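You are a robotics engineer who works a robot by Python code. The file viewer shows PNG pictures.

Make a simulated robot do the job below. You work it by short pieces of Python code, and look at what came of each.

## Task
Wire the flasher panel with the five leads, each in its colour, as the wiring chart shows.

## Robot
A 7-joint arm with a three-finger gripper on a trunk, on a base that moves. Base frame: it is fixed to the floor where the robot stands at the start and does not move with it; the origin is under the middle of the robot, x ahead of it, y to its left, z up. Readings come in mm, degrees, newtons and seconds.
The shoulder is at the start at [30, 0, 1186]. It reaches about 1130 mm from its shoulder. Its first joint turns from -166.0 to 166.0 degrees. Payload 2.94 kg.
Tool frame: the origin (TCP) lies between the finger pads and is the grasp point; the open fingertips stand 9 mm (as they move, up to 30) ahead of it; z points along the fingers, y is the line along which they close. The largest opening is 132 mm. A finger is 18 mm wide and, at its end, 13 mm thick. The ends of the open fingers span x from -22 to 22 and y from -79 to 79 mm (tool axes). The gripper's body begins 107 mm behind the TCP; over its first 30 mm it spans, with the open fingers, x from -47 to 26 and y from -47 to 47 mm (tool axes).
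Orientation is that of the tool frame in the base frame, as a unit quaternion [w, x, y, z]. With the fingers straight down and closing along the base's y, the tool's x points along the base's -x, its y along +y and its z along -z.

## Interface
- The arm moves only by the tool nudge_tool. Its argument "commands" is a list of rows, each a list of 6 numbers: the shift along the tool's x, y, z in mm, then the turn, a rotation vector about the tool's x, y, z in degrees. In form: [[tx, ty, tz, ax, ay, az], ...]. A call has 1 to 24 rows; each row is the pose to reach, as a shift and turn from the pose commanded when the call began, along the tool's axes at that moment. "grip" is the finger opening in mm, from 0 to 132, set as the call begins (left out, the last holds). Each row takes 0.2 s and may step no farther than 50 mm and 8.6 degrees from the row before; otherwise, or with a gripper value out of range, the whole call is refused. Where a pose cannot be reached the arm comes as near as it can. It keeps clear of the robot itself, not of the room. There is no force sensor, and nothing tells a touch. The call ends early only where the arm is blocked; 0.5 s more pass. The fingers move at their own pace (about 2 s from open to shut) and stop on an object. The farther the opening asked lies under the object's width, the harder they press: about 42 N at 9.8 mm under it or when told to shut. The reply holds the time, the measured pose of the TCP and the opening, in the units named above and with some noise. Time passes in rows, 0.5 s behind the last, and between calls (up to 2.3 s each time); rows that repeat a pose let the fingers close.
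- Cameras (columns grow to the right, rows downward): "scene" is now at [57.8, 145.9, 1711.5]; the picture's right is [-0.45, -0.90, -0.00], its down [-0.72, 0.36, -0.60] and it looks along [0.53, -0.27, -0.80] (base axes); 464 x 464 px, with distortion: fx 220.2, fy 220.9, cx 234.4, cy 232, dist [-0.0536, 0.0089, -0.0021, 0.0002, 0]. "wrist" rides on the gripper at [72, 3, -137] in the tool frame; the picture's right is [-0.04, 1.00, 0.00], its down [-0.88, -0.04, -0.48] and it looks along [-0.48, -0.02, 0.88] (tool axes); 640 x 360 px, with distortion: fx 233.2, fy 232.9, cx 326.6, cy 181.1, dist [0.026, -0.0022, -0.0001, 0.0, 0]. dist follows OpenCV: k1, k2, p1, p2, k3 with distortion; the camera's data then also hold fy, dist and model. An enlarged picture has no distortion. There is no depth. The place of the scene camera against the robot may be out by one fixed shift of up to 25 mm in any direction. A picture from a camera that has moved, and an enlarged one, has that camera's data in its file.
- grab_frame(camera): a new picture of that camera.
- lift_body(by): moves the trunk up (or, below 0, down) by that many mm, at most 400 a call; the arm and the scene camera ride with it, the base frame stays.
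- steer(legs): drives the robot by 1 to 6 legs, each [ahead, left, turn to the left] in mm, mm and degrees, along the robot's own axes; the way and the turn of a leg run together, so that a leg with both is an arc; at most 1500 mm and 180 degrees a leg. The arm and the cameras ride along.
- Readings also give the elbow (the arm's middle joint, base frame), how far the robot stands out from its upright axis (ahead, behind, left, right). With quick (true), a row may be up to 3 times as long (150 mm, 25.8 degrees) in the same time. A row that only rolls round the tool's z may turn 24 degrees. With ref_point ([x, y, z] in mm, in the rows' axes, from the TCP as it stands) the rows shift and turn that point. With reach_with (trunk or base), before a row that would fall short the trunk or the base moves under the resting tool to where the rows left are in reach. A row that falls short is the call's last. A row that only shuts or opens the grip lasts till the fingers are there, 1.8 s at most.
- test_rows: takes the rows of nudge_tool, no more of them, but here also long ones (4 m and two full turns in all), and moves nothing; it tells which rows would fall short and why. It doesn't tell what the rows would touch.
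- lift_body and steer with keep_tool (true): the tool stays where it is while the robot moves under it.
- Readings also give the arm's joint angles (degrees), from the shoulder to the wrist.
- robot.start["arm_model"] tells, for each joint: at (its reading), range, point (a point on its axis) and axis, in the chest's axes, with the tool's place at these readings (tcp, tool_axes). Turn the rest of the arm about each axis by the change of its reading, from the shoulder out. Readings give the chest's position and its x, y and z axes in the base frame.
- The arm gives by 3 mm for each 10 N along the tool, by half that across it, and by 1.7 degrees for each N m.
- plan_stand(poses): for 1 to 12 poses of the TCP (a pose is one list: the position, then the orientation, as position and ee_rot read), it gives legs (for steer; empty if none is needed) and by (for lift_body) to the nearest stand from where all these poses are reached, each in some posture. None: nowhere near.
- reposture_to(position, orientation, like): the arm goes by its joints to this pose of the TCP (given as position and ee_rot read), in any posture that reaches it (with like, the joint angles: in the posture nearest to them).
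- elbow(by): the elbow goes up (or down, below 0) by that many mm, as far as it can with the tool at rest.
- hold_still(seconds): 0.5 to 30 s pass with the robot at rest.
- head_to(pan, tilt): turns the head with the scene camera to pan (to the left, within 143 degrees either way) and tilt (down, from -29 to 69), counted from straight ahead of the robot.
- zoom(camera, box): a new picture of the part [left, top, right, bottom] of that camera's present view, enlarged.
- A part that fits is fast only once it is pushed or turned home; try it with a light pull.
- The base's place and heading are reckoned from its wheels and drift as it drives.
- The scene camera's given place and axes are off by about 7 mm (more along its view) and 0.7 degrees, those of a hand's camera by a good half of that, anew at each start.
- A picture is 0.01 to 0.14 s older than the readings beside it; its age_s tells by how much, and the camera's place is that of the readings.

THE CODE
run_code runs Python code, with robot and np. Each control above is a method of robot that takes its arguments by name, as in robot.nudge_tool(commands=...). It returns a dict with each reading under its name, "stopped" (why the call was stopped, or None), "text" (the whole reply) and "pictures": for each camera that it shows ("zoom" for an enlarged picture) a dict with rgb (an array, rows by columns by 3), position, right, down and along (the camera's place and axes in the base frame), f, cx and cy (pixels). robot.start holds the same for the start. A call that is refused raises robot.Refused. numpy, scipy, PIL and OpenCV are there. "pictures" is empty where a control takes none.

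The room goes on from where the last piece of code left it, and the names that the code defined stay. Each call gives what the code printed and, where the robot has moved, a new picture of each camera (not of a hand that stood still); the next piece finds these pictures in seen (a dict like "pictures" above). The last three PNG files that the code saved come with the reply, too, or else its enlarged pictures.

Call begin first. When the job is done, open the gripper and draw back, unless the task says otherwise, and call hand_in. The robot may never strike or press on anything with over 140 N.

Request:
begin()

```text
The code runs in /workdir/runs/start0.
clock: 0.0
position: [327.0, -374.9, 1205.4]
ee_rot: [-0.001, 0.0, 1.0, 0.001]
opening: 132.0
joint angles: [51.9, -1.7, 15.3, 102.1, 0.0, 64.3, -51.9]
elbow: [82.4, -69.6, 1617.2]
trunk travel left (down, up): [-250.0, 290.0]
robot x, y, heading: [-0.8, -1.1, 0.3]
stands out: [389.0, 270.0, 271.0, 465.0]
chest position: [2.6, -1.6, 1185.0]
chest axes: [[1.0, 0.0, -0.0023], [0.0, 1.0, 0.0013], [0.0023, -0.0013, 1.0]]
head pan, tilt: [-26.4, 53.3]
at 0 s; pictures: scene, wrist
```

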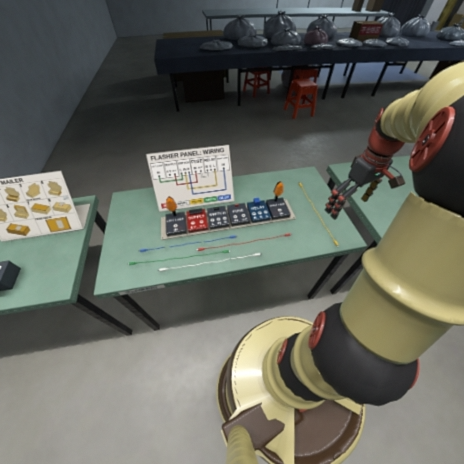

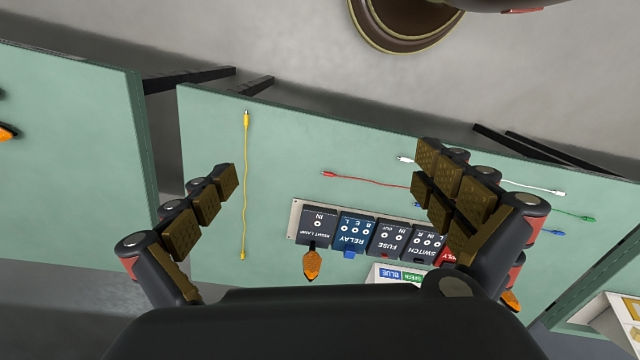

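```python
print(robot.start.keys())
for k,v in robot.start.items():
    if k!='pictures': print(k, v)
for k,v in robot.start['pictures'].items():
    print(k, {a:b for a,b in v.items() if a!='rgb'})
r=robot.zoom(camera='scene', box=[140,135,245,220])
r=robot.zoom(camera='scene', box=[150,180,305,260])
r=robot.zoom(camera='scene', box=[110,160,350,300])
```

```text
dict_keys(['stopped', 'text', 'clock', 'position', 'ee_rot', 'opening', 'joint angles', 'elbow', 'trunk travel left (down, up)', 'robot x, y, heading', 'stands out', 'chest position', 'chest axes', 'head pan, tilt', 'pictures', 'arm_model'])
stopped None
text clock: 0.0
position: [327.0, -374.9, 1205.4]
ee_rot: [-0.001, 0.0, 1.0, 0.001]
opening: 132.0
joint angles: [51.9, -1.7, 15.3, 102.1, 0.0, 64.3, -51.9]
elbow: [82.4, -69.6, 1617.2]
trunk travel left (down, up): [-250.0, 290.0]
robot x, y, heading: [-0.8, -1.1, 0.3]
stands out: [389.0, 270.0, 271.0, 465.0]
chest position: [2.6, -1.6, 1185.0]
chest axes: [[1.0, 0.0, -0.0023], [0.0, 1.0, 0.0013], [0.0023, -0.0013, 1.0]]
head pan, tilt: [-26.4, 53.3]
clock 0.0
position [327.0, -374.9, 1205.4]
ee_rot [-0.001, 0.0, 1.0, 0.001]
opening 132.0
joint angles [51.9, -1.7, 15.3, 102.1, 0.0, 64.3, -51.9]
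elbow [82.4, -69.6, 1617.2]
trunk travel left (down, up) [-250.0, 290.0]
robot x, y, heading [-0.8, -1.1, 0.3]
stands out [389.0, 270.0, 271.0, 465.0]
chest position [2.6, -1.6, 1185.0]
chest axes [[1.0, 0.0, -0.0023], [0.0, 1.0, 0.0013], [0.0023, -0.0013, 1.0]]
head pan, tilt [-26.4, 53.3]
arm_model {'at': [51.85, -1.71, 15.29, 102.06, 0.05, 64.3, -51.87], 'range': [[-164.0, 164.0], [-84.0, 118.0], [-26.0, 95.0], [2.0, 147.0], [-164.0, 164.0], [-115.0, 115.0], [-172.0, 172.0]], 'point': [[27.7, 1.4, -176.9], [27.3, 1.6, 1.1], [22.6, 7.1, 224.6], [79.5, -65.6, 432.4], [164.3, -173.5, 413.1], [320.9, -372.7, 292.3], [321.1, -372.8, 222.3]], 'axis': [[0.0023, -0.0013, -1.0], [0.7864, 0.6177, 0.001], [0.7864, 0.6177, 0.001], [0.7864, 0.6177, 0.001], [0.5579, -0.7096, -0.4304], [0.7866, 0.6174, 0.0017], [0.0036, -0.0018, -1.0]], 'slides': [False, False, False, False, False, False, False], 'tcp': [321.8, -373.1, 24.3], 'tool_axes': [[-1.0, 0.0, -0.0036], [0.0, 1.0, -0.0018], [0.0036, -0.0018, -1.0]]}
scene {'position': array([  57.8,  145.9, 1711.5]), 'right': array([-4.453e-01, -8.954e-01, -2.000e-04]), 'down': array([-0.7192,  0.3579, -0.5955]), 'along': array([ 0.5333, -0.2651, -0.8033]), 'f': 220.2, 'cx': 234.4, 'cy': 232.0, 'fy': 220.9, 'dist': array([-0.0536,  0.0089, -0.0021,  0.0002,  0.    ]), 'model': 'radial', 'age_s': 0.017}
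wrist {'position': array([ 254.7, -373.7, 1342.9]), 'right': array([0.0436, 0.9991, 0.0012]), 'down': array([ 0.8789, -0.0389,  0.4756]), 'along': array([ 0.4751, -0.0197, -0.8797]), 'f': 233.2, 'cx': 326.6, 'cy': 181.1, 'fy': 232.9, 'dist': array([ 0.026 , -0.0022, -0.0001,  0.    ,  0.    ]), 'model': 'radial', 'age_s': 0.051}
at 0 s; pictures: 002_zoom.png, 003_zoom.png, 004_zoom.png
```

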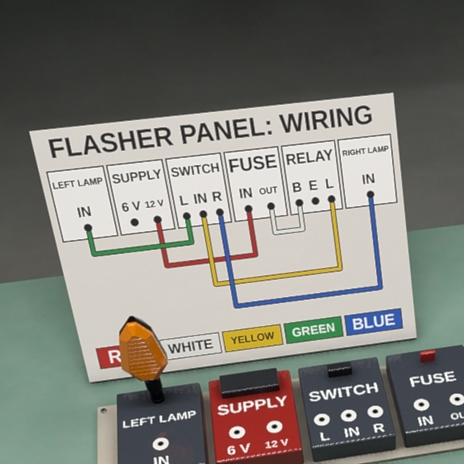

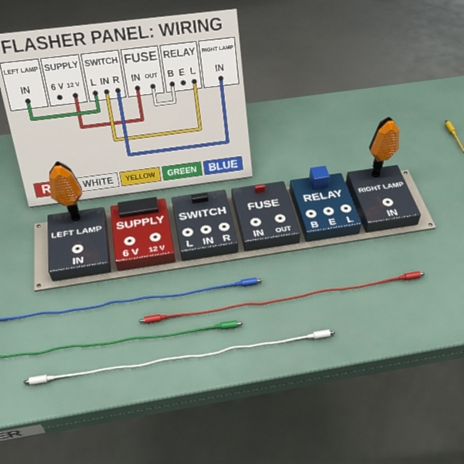

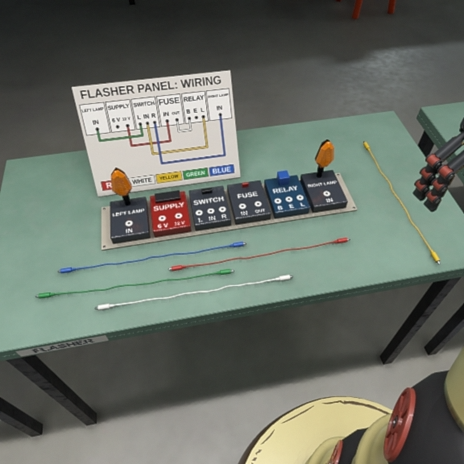

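```python
import cv2
from PIL import Image
from scipy.spatial.transform import Rotation as Rot
def ray(p,u,v):
    K=np.array([[p['f'],0,p['cx']],[0,p.get('fy',p['f']),p['cy']],[0,0,1.]])
    d=p.get('dist',None)
    if d is None: d=np.zeros(5)
    xy=cv2.undistortPoints(np.array([[[u,v]]],float),K,np.array(d,float))[0,0]
    r=xy[0]*np.array(p['right'])+xy[1]*np.array(p['down'])+np.array(p['along'])
    return np.array(p['position'],float), r/np.linalg.norm(r)
def proj(p,X):
    X=np.atleast_2d(np.array(X,float))-np.array(p['position'])
    R=np.array([p['right'],p['down'],p['along']])
    K=np.array([[p['f'],0,p['cx']],[0,p.get('fy',p['f']),p['cy']],[0,0,1.]])
    d=p.get('dist',None)
    if d is None: d=np.zeros(5)
    Y=X@R.T
    return cv2.projectPoints(Y,np.zeros(3),np.zeros(3),K,np.array(d,float))[0][:,0,:].squeeze()
def onz(p,u,v,z):
    o,d=ray(p,u,v); return o+d*(z-o[2])/d[2]
def tri(rays):
    A=np.zeros((3,3));b=np.zeros(3)
    for o,d in rays:
        M=np.eye(3)-np.outer(d,d);A+=M;b+=M@o
    X=np.linalg.solve(A,b)
    return X,[float(np.linalg.norm((np.eye(3)-np.outer(d,d))@(X-o))) for o,d in rays]
np.set_printoptions(precision=2,suppress=True)
S0=robot.start['pictures']['scene'];W0=robot.start['pictures']['wrist']
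for n,a,b in [('yel near',(337,243),(246,118)),('yel far',(300,183),(243,256)),('red r',(287,235),(328,174)),('white r',(257,254),(405,159)),('RL in',(281,211),(318,224))]:
    print(n,tri([ray(S0,*a),ray(W0,*b)]))
z1=robot.zoom(camera='scene', box=[148,145,235,205])
z2=robot.zoom(camera='scene', box=[222,180,300,240])
z3=robot.zoom(camera='wrist', box=[280,130,460,300])
print({a:b for a,b in z3['pictures']['zoom'].items() if a!='rgb'}, z3['pictures']['zoom']['rgb'].shape)
```

```text
yel near (array([ 360.58, -549.08,  844.49]), [4.497588169444347, 4.497588169444338])
yel far (array([ 782.58, -650.24,  833.43]), [7.073073396564847, 7.073073396565035])
red r (array([ 521.02, -381.16,  810.72]), [0.5837554292174236, 0.5837554292176298])
white r (array([ 490.54, -189.7 ,  810.29]), [1.4165090668336662, 1.4165090668336318])
RL in (array([ 637.65, -411.9 ,  861.87]), [2.1882058724286875, 2.1882058724287217])
{'position': array([ 254.7, -373.7, 1342.9]), 'right': array([0.04, 1.  , 0.  ]), 'down': array([ 0.88, -0.04,  0.48]), 'along': array([ 0.48, -0.02, -0.88]), 'f': 493.8, 'cx': 229.2, 'cy': 108.0, 'age_s': 0.051} (358, 640, 3)
at 0 s; pictures: 005_zoom.png, 006_zoom.png, 007_zoom.png
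```

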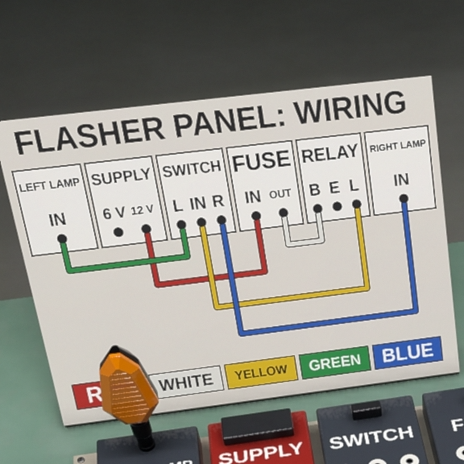

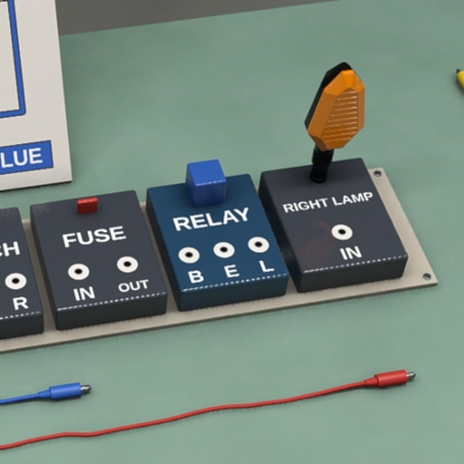

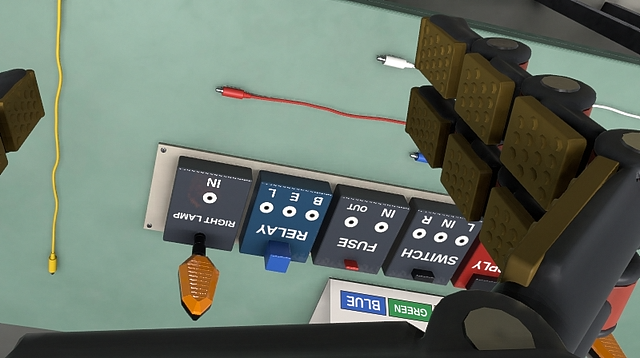

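```python
def q2R(q): return Rot.from_quat([q[1],q[2],q[3],q[0]]).as_matrix()
def R2q(R):
    q=Rot.from_matrix(R).as_quat(); return [float(q[3]),float(q[0]),float(q[1]),float(q[2])]
r=robot.nudge_tool(commands=[[0,0,0,0,0,0]],grip=10)
print(r['text'])
print(r.keys())
z=robot.zoom(camera='scene', box=[315,140,415,240])
z=robot.zoom(camera='wrist', box=[220,90,460,300])
```

```text
clock: 2.7
position: [324.7, -375.3, 1208.0]
ee_rot: [0.0, 0.0, 1.0, 0.002]
opening: 10.3
joint angles: [51.9, -1.9, 15.2, 102.1, 0.1, 64.6, -52.0]
elbow: [82.6, -68.6, 1616.7]
joints allow a turn about the tool's z of: [220.0, -120.0]
trunk travel left (down, up): [-250.0, 290.0]
robot x, y, heading: [-0.8, -1.1, 0.3]
stands out: [387.0, 270.0, 271.0, 438.0]
chest position: [2.5, -1.5, 1185.0]
chest axes: [[1.0, 0.0, -0.0022], [0.0, 1.0, 0.0012], [0.0022, -0.0012, 1.0]]
head pan, tilt: [-26.4, 53.3]
dict_keys(['stopped', 'text', 'clock', 'position', 'ee_rot', 'opening', 'joint angles', 'elbow', "joints allow a turn about the tool's z of", 'trunk travel left (down, up)', 'robot x, y, heading', 'stands out', 'chest position', 'chest axes', 'head pan, tilt', 'pictures'])
at 3 s; pictures: scene, wrist, 009_zoom.png, 010_zoom.png
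```

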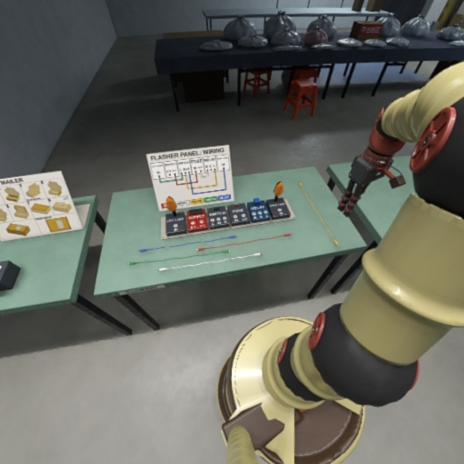

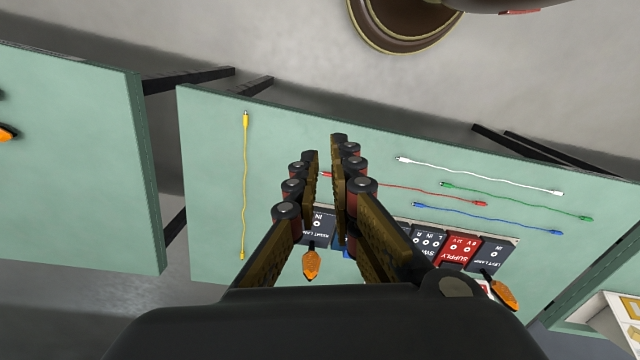

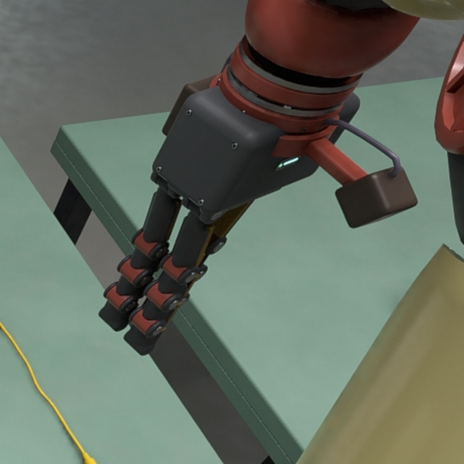

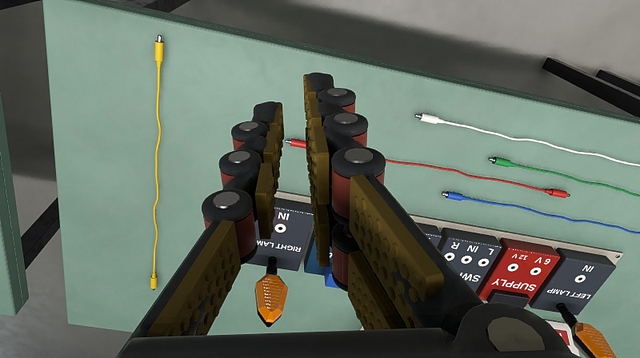

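```python
g=robot.grab_frame(camera='wrist'); print(g['text'], g.keys())
for i in range(5):
    r=robot.hold_still(seconds=0.5); print(r['position'],r['ee_rot'],r['opening'],r['joint angles'],r['robot x, y, heading'],r['chest position'])
for n,a in [('LL',(176,229)),('RL',(281,211))]:
    print(n,onz(S0,*a,860))
for n,a in [('FL',(95,294)),('FR',(367,246)),('BL',(113,193)),('BR',(315,167)),('bl',(143,250)),('br',(233,237)),('gl',(133,264)),('gr',(226,252)),('wl',(164,270)),('wr',(257,254)),('rl',(201,249)),('rr',(287,235)),('yn',(337,243)),('yf',(300,183))]:
    print(n,onz(S0,*a,812))
```

```text
taken dict_keys(['stopped', 'text', 'taken', 'pictures'])
[324.9, -375.6, 1207.7] [-0.001, 0.0, 1.0, 0.002] 10.3 [51.9, -1.9, 15.2, 102.1, 0.1, 64.6, -52.0] [-0.8, -1.1, 0.3] [2.7, -1.6, 1185.0]
[324.9, -375.6, 1207.7] [-0.001, 0.0, 1.0, 0.002] 10.3 [51.9, -1.9, 15.2, 102.1, 0.1, 64.6, -52.0] [-0.8, -1.1, 0.3] [2.6, -1.6, 1185.0]
[324.9, -375.5, 1207.7] [-0.001, 0.0, 1.0, 0.002] 10.3 [51.9, -1.9, 15.2, 102.1, 0.1, 64.6, -52.0] [-0.8, -1.1, 0.3] [2.6, -1.6, 1185.0]
[324.9, -375.5, 1207.7] [-0.001, 0.0, 1.0, 0.002] 10.3 [51.9, -1.9, 15.2, 102.1, 0.1, 64.6, -52.0] [-0.8, -1.1, 0.3] [2.6, -1.6, 1185.0]
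[324.9, -375.5, 1207.7] [-0.001, 0.0, 1.0, 0.002] 10.3 [51.9, -1.9, 15.2, 102.1, 0.1, 64.6, -52.0] [-0.8, -1.1, 0.3] [2.6, -1.6, 1185.0]
LL [766.18 112.14 860.  ]
RL [ 636.32 -411.87  860.  ]
FL [624.68 533.86 812.  ]
FR [ 285.12 -699.09  812.  ]
BL [1234.94  369.43  812.  ]
BR [ 893.4  -862.39  812.  ]
bl [754.79 293.57 812.  ]
br [ 630.3  -130.85  812.  ]
gl [699.08 353.35 812.  ]
gr [566.81 -62.35 812.  ]
wl [605.35 230.85 812.  ]
wr [ 491.28 -189.21  812.  ]
rl [635.57  38.5  812.  ]
rr [ 519.7  -380.26  812.  ]
yn [ 367.26 -575.88  812.  ]
yf [ 809.13 -676.71  812.  ]
at 5 s; pictures: scene, wrist
```

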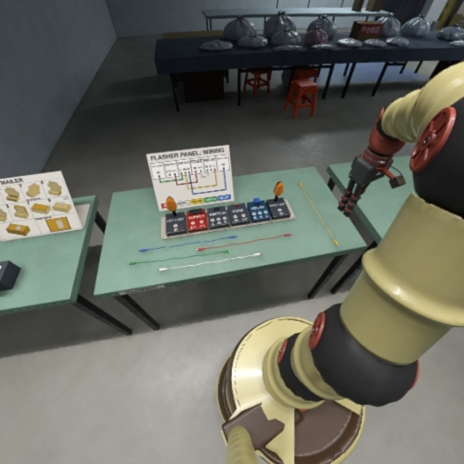

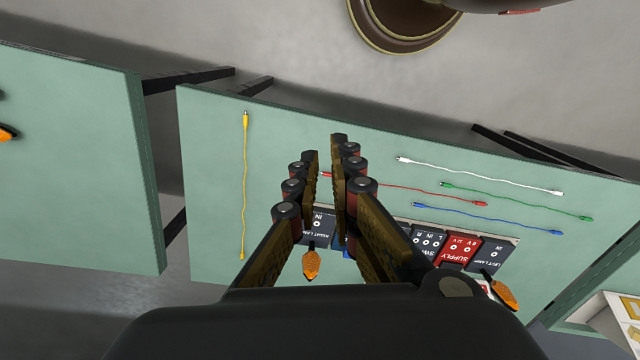

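```python
import pickle, time
LAST=r
CMD={'p':np.array([325.,-375.3,1208.]),'R':q2R([0,0,1,0.001])}
def Rax(z,x):
    z=np.array(z,float);z/=np.linalg.norm(z);x=np.array(x,float);x=x-z*(x@z);x/=np.linalg.norm(x)
    return np.column_stack([x,np.cross(z,x),z])
def meas(r=None):
    r=r or LAST
    return np.array(r['position'],float),q2R(r['ee_rot'])
def sync():
    CMD['p'],CMD['R']=meas()
def path(wps,step=30,astep=7,p0=None,R0=None):
    p0=CMD['p'] if p0 is None else p0; R0=CMD['R'] if R0 is None else R0
    out=[]
    for p,R in wps:
        p=np.array(p,float); R=R0 if R is None else R
        rv=Rot.from_matrix(R0.T@R).as_rotvec()
        n=int(max(1,np.ceil(np.linalg.norm(p-p0)/step),np.ceil(np.degrees(np.linalg.norm(rv))/astep)))
        for i in range(1,n+1):
            out.append((p0+(p-p0)*i/n,R0@Rot.from_rotvec(rv*i/n).as_matrix()))
        p0,R0=p,R
    return out
def torows(ps):
    p0,R0=CMD['p'],CMD['R']
    return [[float(a) for a in np.r_[R0.T@(p-p0),np.degrees(Rot.from_matrix(R0.T@R).as_rotvec())]] for p,R in ps]
def run(ps,grip=None,verbose=True,**kw):
    global LAST
    i=0
    while i<len(ps):
        ch=ps[i:i+24]; i+=24
        a=dict(commands=torows(ch),**kw)
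        if grip is not None: a['grip']=grip; grip=None
        LAST=robot.nudge_tool(**a)
        CMD['p'],CMD['R']=ch[-1]
        if LAST['stopped']:
            print('STOPPED',LAST['text']); sync(); return False
    if verbose: status()
    return True
def status():
    p,R=meas()
    print('pos',p,'err',p-CMD['p'],'aerr',np.degrees(Rot.from_matrix(R@CMD['R'].T).as_rotvec()),'open',LAST['opening'],'J',LAST['joint angles'],'t',LAST['clock'])
def move(p,R=None,grip=None,step=30,astep=7,hold=0,verbose=True,**kw):
    ps=path([(p,R)],step,astep); ps+= [ps[-1]]*hold
    return run(ps,grip,verbose,**kw)
def test(wps):
    ps=[];R0=CMD['R']
    for p,R in wps:
        R0=R0 if R is None else R
        ps.append((np.array(p,float),R0))
    t=robot.test_rows(commands=torows(ps)); print(t['text']); return t
def grip(g):
    global LAST
    LAST=robot.nudge_tool(commands=[[0,0,0,0,0,0]],grip=g); status()
def snap(cam='wrist'):
    p=robot.grab_frame(camera=cam)['pictures'][cam]; p['tcp']=meas(); return p
def zoom(box,cam='wrist'):
    p=robot.zoom(camera=cam,box=[int(round(b)) for b in box])['pictures']['zoom']; p['tcp']=meas(); return p
def save(p,name,scale=1):
    im=Image.fromarray(p['rgb'] if isinstance(p,dict) else p)
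    if scale!=1: im=im.resize((int(im.width*scale),int(im.height*scale)),Image.LANCZOS)
    im.save(name+'.png')
th=np.radians(-14); N=np.array([np.cos(th),np.sin(th),0]); L=np.array([-np.sin(th),np.cos(th),0]); Z=np.array([0,0,1.])
RLs=np.array([636,-412,860.]); LLs=np.array([766,112,860.])
Rv=Rax(-Z,-N)
views=[]
for s in [0.15,0.5,0.85]:
    c=RLs+(LLs-RLs)*s
    p=c-140*N; p[2]=1020
    move(p,Rv,grip=132,hold=2)
    v=snap(); views.append(v); save(v,'v%d'%len(views),1.5)
```

```text
pos [ 522.  -300.2 1021.3] err [ 2.34 -0.67  1.3 ] aerr [-0.07  0.36  0.11] open 132.0 J [31.4, 17.2, 22.8, 93.1, -0.2, 46.9, -17.3] t 8.0
pos [ 565.8 -118.2 1018.6] err [ 0.64 -2.07 -1.4 ] aerr [-0.09  0.24  0.11] open 132.0 J [12.5, 13.6, 24.6, 97.1, 0.0, 44.7, 1.4] t 10.8
pos [ 612.5   68.5 1019.9] err [ 1.84  1.23 -0.1 ] aerr [-0.2   0.26  0.11] open 132.0 J [-6.7, 18.1, 23.3, 91.1, -0.1, 47.4, 20.7] t 12.9
at 13 s; pictures: scene, wrist, v1.png, v2.png, v3.png
```

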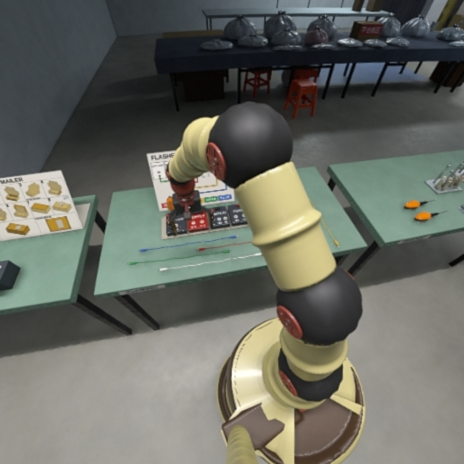

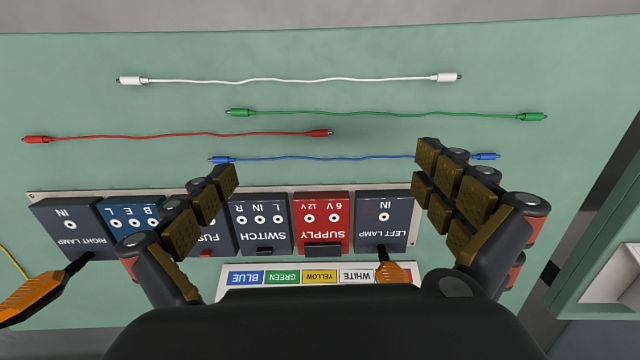

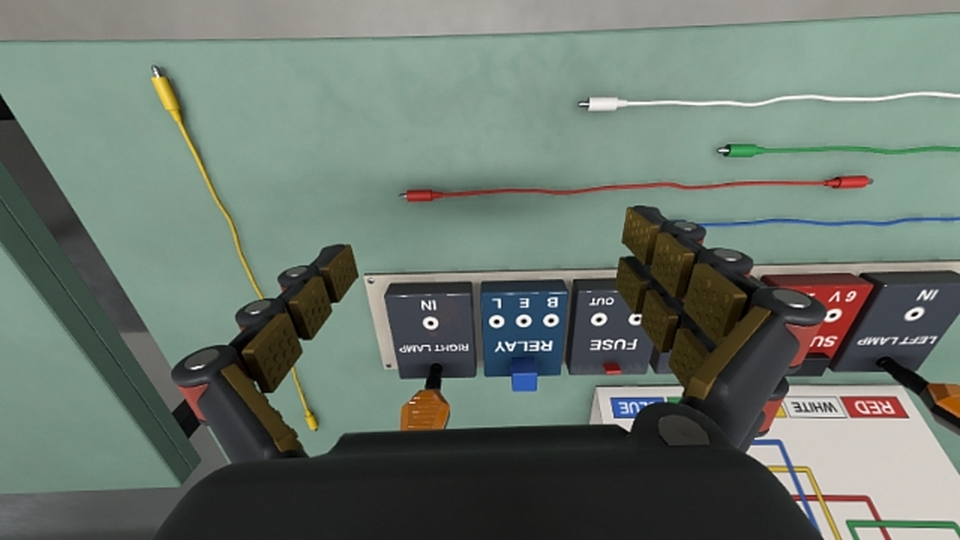

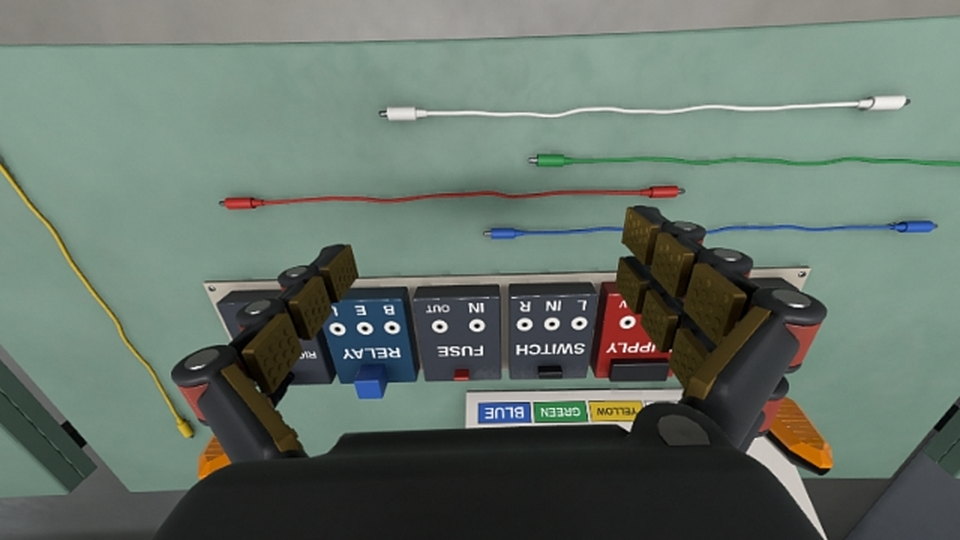

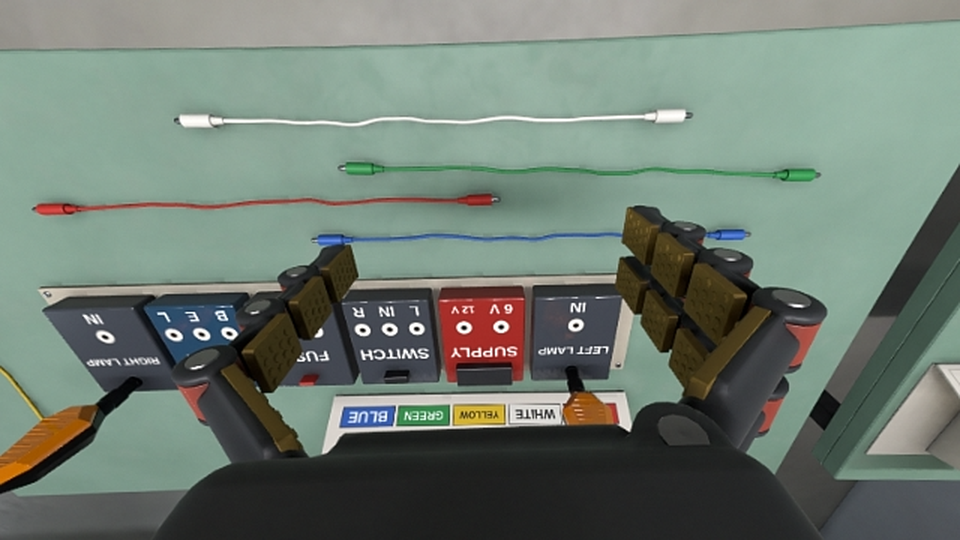

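```python
def P15(u,v): return ((u+0.5)/1.5-0.5,(v+0.5)/1.5-0.5)
obs={'RL':[(0,431,323),(2,103,337)],'rL':[(0,497,321),(1,338,328),(2,173,334)],'rE':[(0,524,320),(1,365,327),(2,201,334)],'rB':[(0,551,320),(1,391,327)],
'fO':[(0,598,319),(1,440,326)],'fI':[(0,636,319),(1,477,325)],'sR':[(1,525,324),(2,362,330)],'sI':[(1,552,324),(2,390,329)],'sL':[(1,580,323),(2,417,329)],
'12':[(1,627,322),(2,464,327)],'6':[(0,833,315),(2,502,327)],'LL':[(0,913,314),(2,576,325)],
'red_r_tip':[(0,399,195),(1,219,203),(2,32,209)],'red_l_tip':[(0,873,181),(1,685,191),(2,499,200)],'wh_r_tip':[(0,578,104),(1,379,113),(2,174,121)],'wh_l_tip':[(1,911,101),(2,693,115)],
'plate_fr':[(0,364,274),(1,203,282),(2,39,287)]}
X={}
for k,o in obs.items():
    X[k],e=tri([ray(views[i],*P15(u,v)) for i,u,v in o]); print(k,X[k],'n,l',round(X[k]@N,1),round(X[k]@L,1),np.round(e,2))
z=zoom([190,85,270,130]); z=zoom([225,180,355,265]); z=zoom([420,55,480,95])
```

```text
RL [ 668.82 -416.04  825.65] n,l 749.6 -241.9 [0.83 0.83]
rL [ 688.78 -341.28  822.77] n,l 750.9 -164.5 [1.6  1.15 0.53]
rE [ 697.21 -310.78  822.26] n,l 751.7 -132.9 [1.06 1.48 0.42]
rB [ 704.47 -280.38  824.05] n,l 751.4 -101.6 [1.2 1.2]
fO [ 722.69 -226.92  818.68] n,l 756.1 -45.3 [0.98 0.98]
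fI [ 733.91 -184.32  819.23] n,l 756.7 -1.3 [1.45 1.45]
sR [ 745.66 -128.91  821.7 ] n,l 754.7 55.3 [0.63 0.63]
sI [755.97 -98.45 819.02] n,l 757.3 87.4 [0.12 0.12]
sL [763.55 -66.75 820.26] n,l 757.0 120.0 [0.74 0.74]
12 [778.97 -13.25 817.62] n,l 759.0 175.6 [0.24 0.24]
6 [791.21  30.46 818.93] n,l 760.3 221.0 [0.11 0.11]
LL [814.75 115.43 817.15] n,l 762.6 309.1 [0.45 0.45]
red_r_tip [ 523.55 -401.84  793.77] n,l 605.2 -263.2 [1.2  0.76 0.46]
red_l_tip [648.75  67.67 791.8 ] n,l 613.1 222.6 [0.72 1.12 0.4 ]
wh_r_tip [ 490.93 -205.71  792.21] n,l 526.1 -80.8 [1.34 1.19 0.23]
wh_l_tip [622.76 265.64 788.69] n,l 540.0 408.4 [0.71 0.71]
plate_fr [ 600.73 -481.15  791.16] n,l 699.3 -321.5 [1.39 0.82 0.98]
at 13 s; pictures: 026_zoom.png, 027_zoom.png, 028_zoom.png
```

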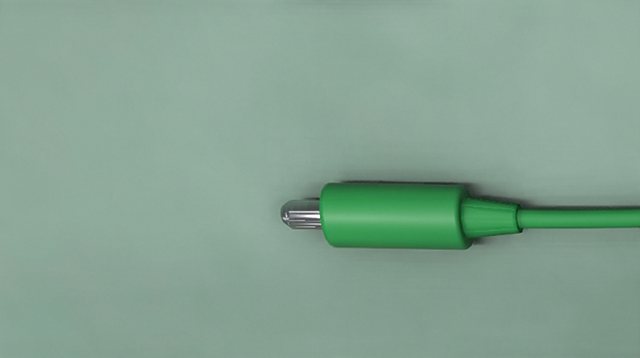

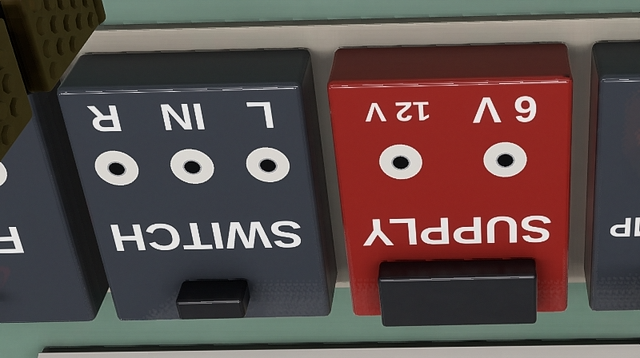

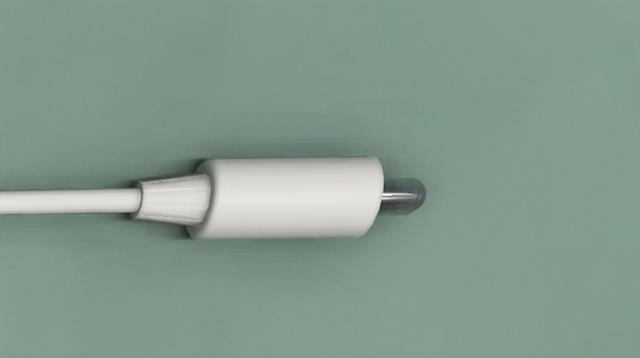

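```python
print({a:b for a,b in z.items() if a!='rgb'})
sc=snap('scene')
c=np.array([500,-120,1290.])
d=c-sc['position']; d/=np.linalg.norm(d)
zt=np.cross(Z,d); zt/=np.linalg.norm(zt)
print(d,zt)
for sgn in (1,-1):
    yt=sgn*d; Rs=np.column_stack([np.cross(yt,zt),yt,zt])
    print(Rs)
    test([([560,0,1250],None),(c+150*zt,Rs)])
```

```text
{'position': array([ 543. ,   90.3, 1155.3]), 'right': array([ 0.28,  0.96, -0.  ]), 'down': array([ 0.85, -0.25,  0.47]), 'along': array([ 0.45, -0.14, -0.88]), 'f': 2098.5, 'cx': -776.6, 'cy': 1123.4, 'age_s': 0.048, 'tcp': (array([ 612.5,   68.5, 1019.9]), array([[-0.97,  0.24, -0.  ],
       [ 0.24,  0.97, -0.  ],
       [ 0.  , -0.  , -1.  ]]))}
[ 0.66 -0.41 -0.63] [ 0.52  0.85 -0.  ]
[[ 0.54  0.66  0.52]
 [-0.33 -0.41  0.85]
 [ 0.77 -0.63 -0.  ]]
every row is in reach
[[-0.54 -0.66  0.52]
 [ 0.33  0.41  0.85]
 [-0.77  0.63 -0.  ]]
every row is in reach
at 13 s; pictures: scene, wrist
```

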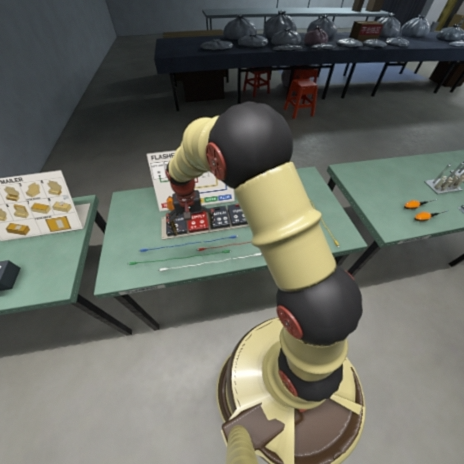

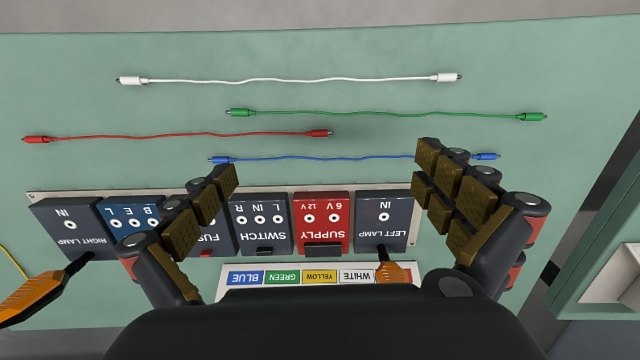

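```python
yt=d; Rs=np.column_stack([np.cross(yt,zt),yt,zt])
move([560,0,1250],None,grip=14)
move(c+150*zt,Rs,hold=2)
sc=snap('scene')
p,R=meas()
uv=proj(sc,[p+R@[0,0,40],p+R@[0,0,-340]]); print(uv)
m=uv.mean(0); h=np.abs(uv[0]-uv[1]).max()/2+10
zs=zoom([m[0]-h,m[1]-h,m[0]+h,m[1]+h],'scene')
im=cv2.resize(zs['rgb'],None,fx=2,fy=2,interpolation=cv2.INTER_CUBIC)
for zz in range(-350,51,50):
    for xx in (-100,-75,-50,-25,0,25,50,75,100):
        u=proj(zs,p+R@[xx,0,zz])*2+0.5
        cv2.circle(im,(int(u[0]),int(u[1])),4 if (zz==0 or xx==0) else 2,(0,255,255),-1)
save(im,'side')
```

```text
pos [ 561.6    0.1 1249.7] err [ 1.6  0.1 -0.3] aerr [-0.01 -0.11 -0.02] open 14.0 J [0.1, 3.6, 13.5, 91.2, 0.0, 71.3, 14.0] t 15.7
pos [ 579.5    8.8 1289.1] err [ 0.79  1.11 -0.9 ] aerr [-0.07  0.17  0.07] open 14.0 J [28.5, 6.8, 21.1, 113.1, 92.5, 88.0, 78.1] t 22.0
[[185.14 173.11]
 [313.98 180.7 ]]
at 22 s; pictures: scene, wrist, side.png
```

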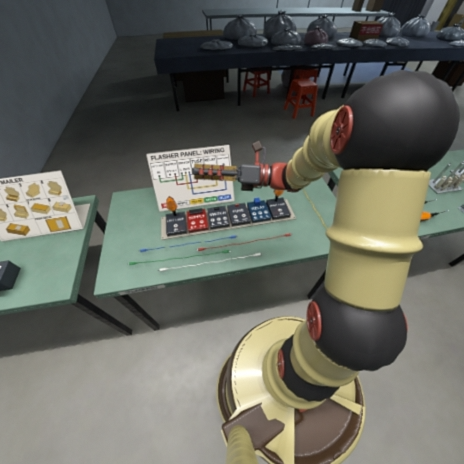

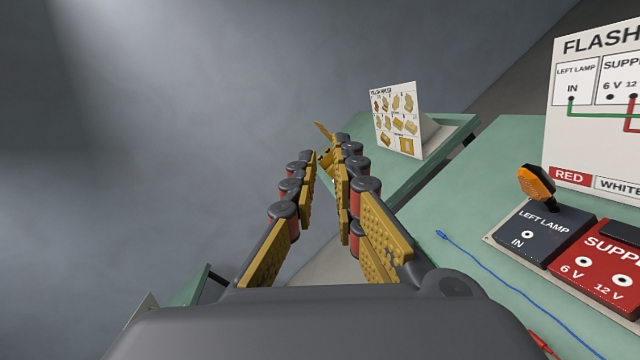

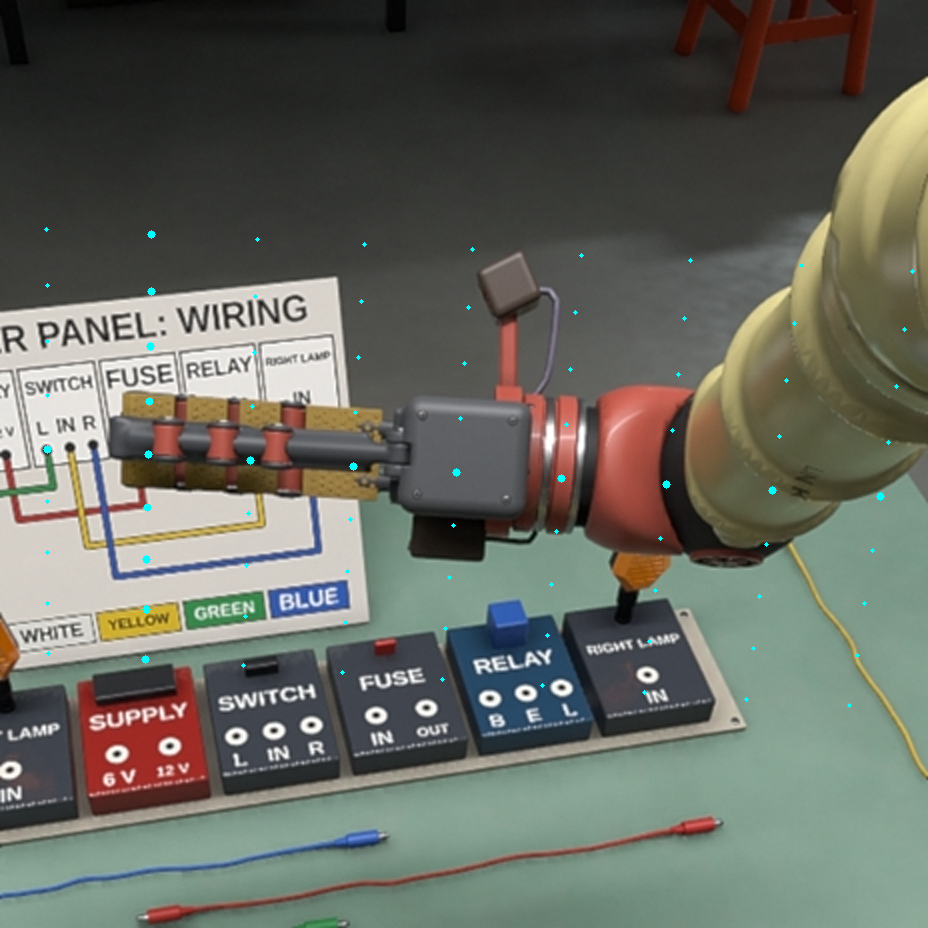

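```python
zf=zoom([270,120,380,200])
def totool(pic):
    p,R=pic['tcp']; q=dict(pic)
    q['position']=R.T@(pic['position']-p)
    for k in('right','down','along'): q[k]=R.T@pic[k]
    return q
zft=totool(zf); print({a:b for a,b in zft.items() if a not in('rgb','tcp')})
im=cv2.resize(zf['rgb'],None,fx=2,fy=2,interpolation=cv2.INTER_CUBIC)
save(im,'fing')
zs2=zoom([180,158,225,190],'scene')
save(zs2,'fing2',2)
```

```text
{'position': array([  71.58,    5.63, -138.21]), 'right': array([-0.05,  1.  , -0.  ]), 'down': array([-0.88, -0.04, -0.47]), 'along': array([-0.47, -0.02,  0.88]), 'f': 1045.0, 'cx': 327.1, 'cy': 273.6, 'age_s': 0.025}
at 22 s; pictures: fing.png, fing2.png
```

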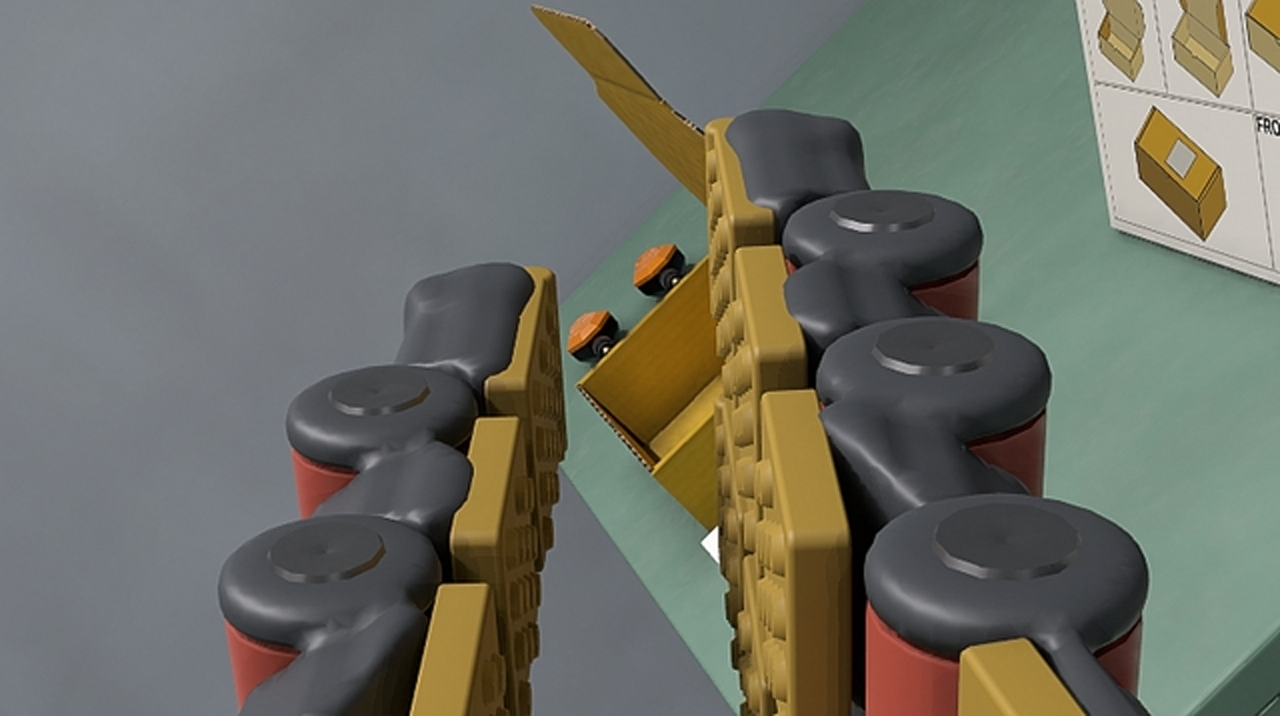

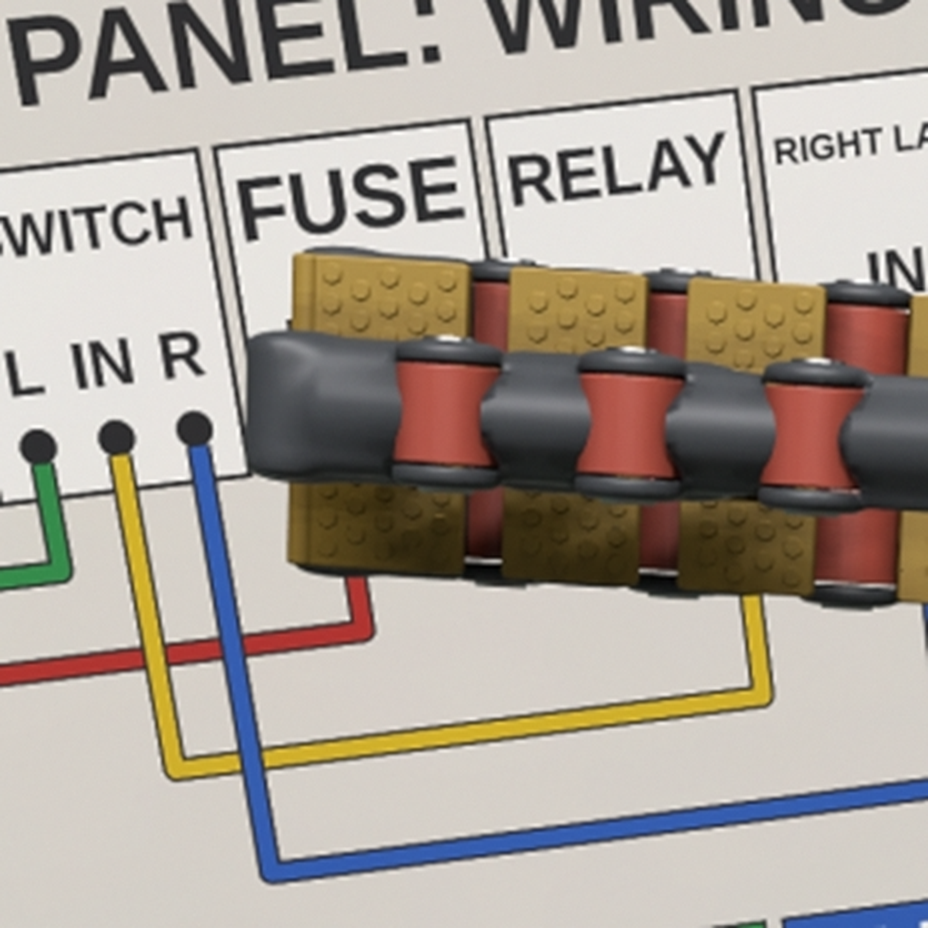

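```python
def onx(pic,u,v,x):
    o,d=ray(pic,u,v); return o+d*(x-o[0])/d[0]
for n,u,v,x in [('S tip',553,270,9),('S rear',527,385,9),('B tip',707,124,22),('B rear',735,220,22),('S2 front',518,418,9),('B2 front',737,250,22)]:
    print(n,onx(zft,u/2-.25,v/2-.25,x))
W0['tcp']=meas(robot.start)
np.set_printoptions(precision=3,suppress=True)
for v in [W0]+views+[zf]:
    q=totool(v); print(q['position'],q['right'],q['along'])
print(LAST['pictures']['wrist']['position'], LAST['position'])
```

```text
S tip [ 9.   -5.69 29.31]
S rear [ 9.   -6.63  5.23]
B tip [22.    7.75 26.26]
B rear [22.    9.2   2.94]
S2 front [ 9.   -6.97 -0.64]
B2 front [22.    9.12 -3.17]
[  72.575    1.475 -137.352] [-0.044  0.999  0.001] [-0.477 -0.021  0.879]
[  72.012    3.125 -137.7  ] [-0.042  0.999  0.   ] [-0.475 -0.021  0.88 ]
[  73.454    2.634 -135.734] [-0.044  0.999 -0.002] [-0.475 -0.019  0.88 ]
[  73.173    3.87  -135.164] [-0.045  0.999 -0.001] [-0.475 -0.02   0.88 ]
[  71.58     5.634 -138.213] [-0.045  0.999 -0.001] [-0.472 -0.021  0.881]
Traceback (most recent call last):
  File "code10", line 10, in <module>
    print(LAST['pictures']['wrist']['position'], LAST['position'])
          ~~~~~~~~~~~~~~~~^^^^^^^^^
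KeyError: 'wrist'
at 22 s; pictures: none, as the robot has not moved
```

```python
LAST=robot.hold_still(seconds=1); status(); v=snap(); q=totool(v); print(q['position'],q['right'],q['along'])
def hdir(yaw): 
    a=np.radians(yaw); return np.cos(a)*N+np.sin(a)*L
def Rins(al,yaw=0):
    a=np.radians(al); return Rax(np.cos(a)*hdir(yaw)-np.sin(a)*Z,Z)
def Rpick(t,be):
    b=np.radians(be); t=np.array(t,float); t[2]=0; t/=np.linalg.norm(t)
    return Rax(np.sin(b)*t-np.cos(b)*Z,-t)
Ri=Rins(8)
mid=X['fI']
test([(mid-150*N+200*Z,Ri)]+[(X[k]-22*N+28*Z,Ri) for k in ['fI','RL','LL']])
for k,t in [('red_r_tip',-L),('red_l_tip',L),('wh_l_tip',L),('wh_r_tip',-L)]:
    test([(mid-150*N+200*Z,Ri),(X[k]+200*Z,Rpick(t,8)),(X[k]+25*Z,None)])
```

```text
pos [ 579.4    8.8 1289.2] err [ 0.693  1.108 -0.8  ] aerr [-0.067  0.172  0.07 ] open 14.0 J [28.5, 6.8, 21.1, 113.1, 92.5, 88.0, 78.1] t 23.0
[  71.58     5.634 -138.213] [-0.045  0.999 -0.001] [-0.472 -0.021  0.881]
would fall short: row 1, 2, 3, 4 (row 1: joint 5 at its end (1 is at the shoulder); short by 40.0 mm and 10.0 degrees; another posture of the arm reaches the last pose; with reach_with the robot looks for a place from which the rows are in reach)
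would fall short: row 1 (row 1: joint 5 at its end (1 is at the shoulder); short by 40.0 mm and 10.0 degrees; another posture of the arm reaches the last pose; with reach_with the robot looks for a place from which the rows are in reach)
would fall short: row 1, 2, 3 (row 1: joint 5 at its end (1 is at the shoulder); short by 40.0 mm and 10.0 degrees; another posture of the arm reaches the last pose; with reach_with the robot looks for a place from which the rows are in reach)
would fall short: row 1, 2, 3 (row 1: joint 5 at its end (1 is at the shoulder); short by 40.0 mm and 10.0 degrees; another posture of the arm reaches the last pose; with reach_with the robot looks for a place from which the rows are in reach)
would fall short: row 1 (row 1: joint 5 at its end (1 is at the shoulder); short by 40.0 mm and 10.0 degrees; another posture of the arm reaches the last pose; with reach_with the robot looks for a place from which the rows are in reach)
at 23 s; pictures: scene, wrist
```

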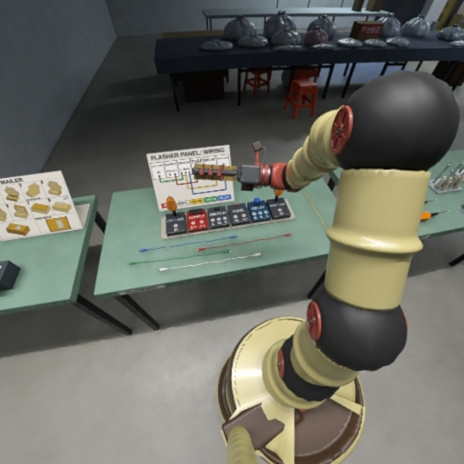

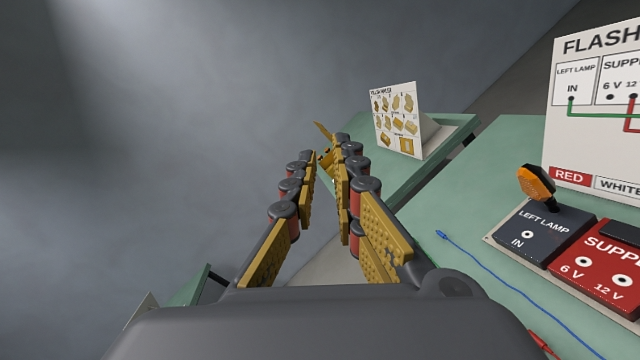

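```python
AM=robot.start['arm_model']
AP=np.array(AM['point']);AA=np.array(AM['axis']);AA/=np.linalg.norm(AA,axis=1)[:,None];A0=np.array(AM['at']);ARNG=np.array(AM['range'])
def fk(q,r=None,allp=False):
    r=r or LAST
    R=np.eye(3);t=np.zeros(3);pts=[]
    for i in range(7):
        pts.append(R@AP[i]+t)
        Ri_=Rot.from_rotvec(AA[i]*np.radians(q[i]-A0[i])).as_matrix()
        t=t+R@(AP[i]-Ri_@AP[i]);R=R@Ri_
    C=np.array(r['chest axes']).T;c=np.array(r['chest position'])
    p=C@(R@np.array(AM['tcp'])+t)+c;Rt=C@R@np.array(AM['tool_axes']).T
    if allp: return p,Rt,[C@a+c for a in pts]
    return p,Rt
print(fk(LAST['joint angles']),meas())
def PL(n,l,z): return n*N+l*L+z*Z
for yaw in (10,15,20):
    Ri=Rins(8,yaw)
    print('yaw',yaw)
    test([(PL(600,100,1100),Rins(8,60)),(PL(650,0,1000),Ri)]+[(X[k]-22*hdir(yaw)+28*Z,Ri) for k in ['fI','fO','rB','rL','RL','sR','sI']])
```

```text
(array([ 575.107,   10.309, 1290.824]), array([[ 0.538,  0.659,  0.525],
       [-0.331, -0.408,  0.851],
       [ 0.775, -0.632, -0.001]])) (array([ 579.4,    8.8, 1289.2]), array([[ 0.542,  0.658,  0.524],
       [-0.331, -0.406,  0.852],
       [ 0.773, -0.635, -0.003]]))
yaw 10
would fall short: row 8, 9 (row 8: joint 5 at its end (1 is at the shoulder); short by 44.0 mm and 0.0 degrees; no clear posture reaches the last pose from here; it does with the base 71.0 mm ahead and 71.0 to the left; it does with the tool turned by [2.0, 0.0, 15.0] degrees about the base axes; with reach_with the robot looks for a place from which the rows are in reach)
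yaw 15
every row is in reach
yaw 20
every row is in reach
at 23 s; pictures: scene, wrist
```

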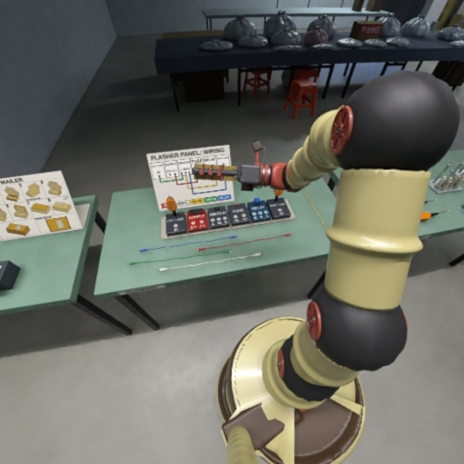

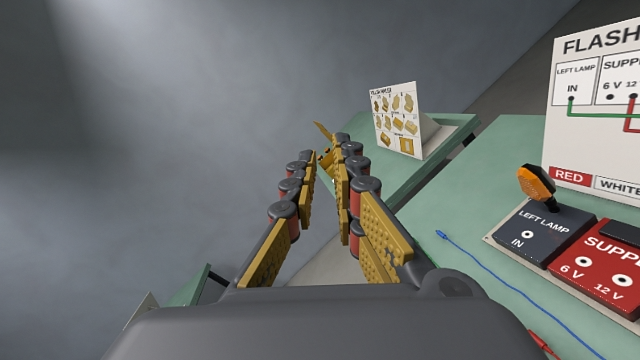

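```python
move(PL(600,100,1100),Rins(15,60))
move(PL(640,-20,980),Rins(25,20),hold=2)
```

```text
pos [ 608.7  -48.3 1097. ] err [ 2.33  -0.176 -3.   ] aerr [ 0.056 -0.334 -0.08 ] open 14.0 J [30.8, 13.9, 33.0, 108.2, 95.9, 71.2, 25.2] t 24.9
pos [ 616.6 -176.   978.6] err [ 0.449 -1.764 -1.4  ] aerr [-0.263  0.088 -0.049] open 14.0 J [30.5, 14.9, 43.1, 110.2, 139.5, 55.8, 8.1] t 26.9
at 27 s; pictures: scene, wrist
```

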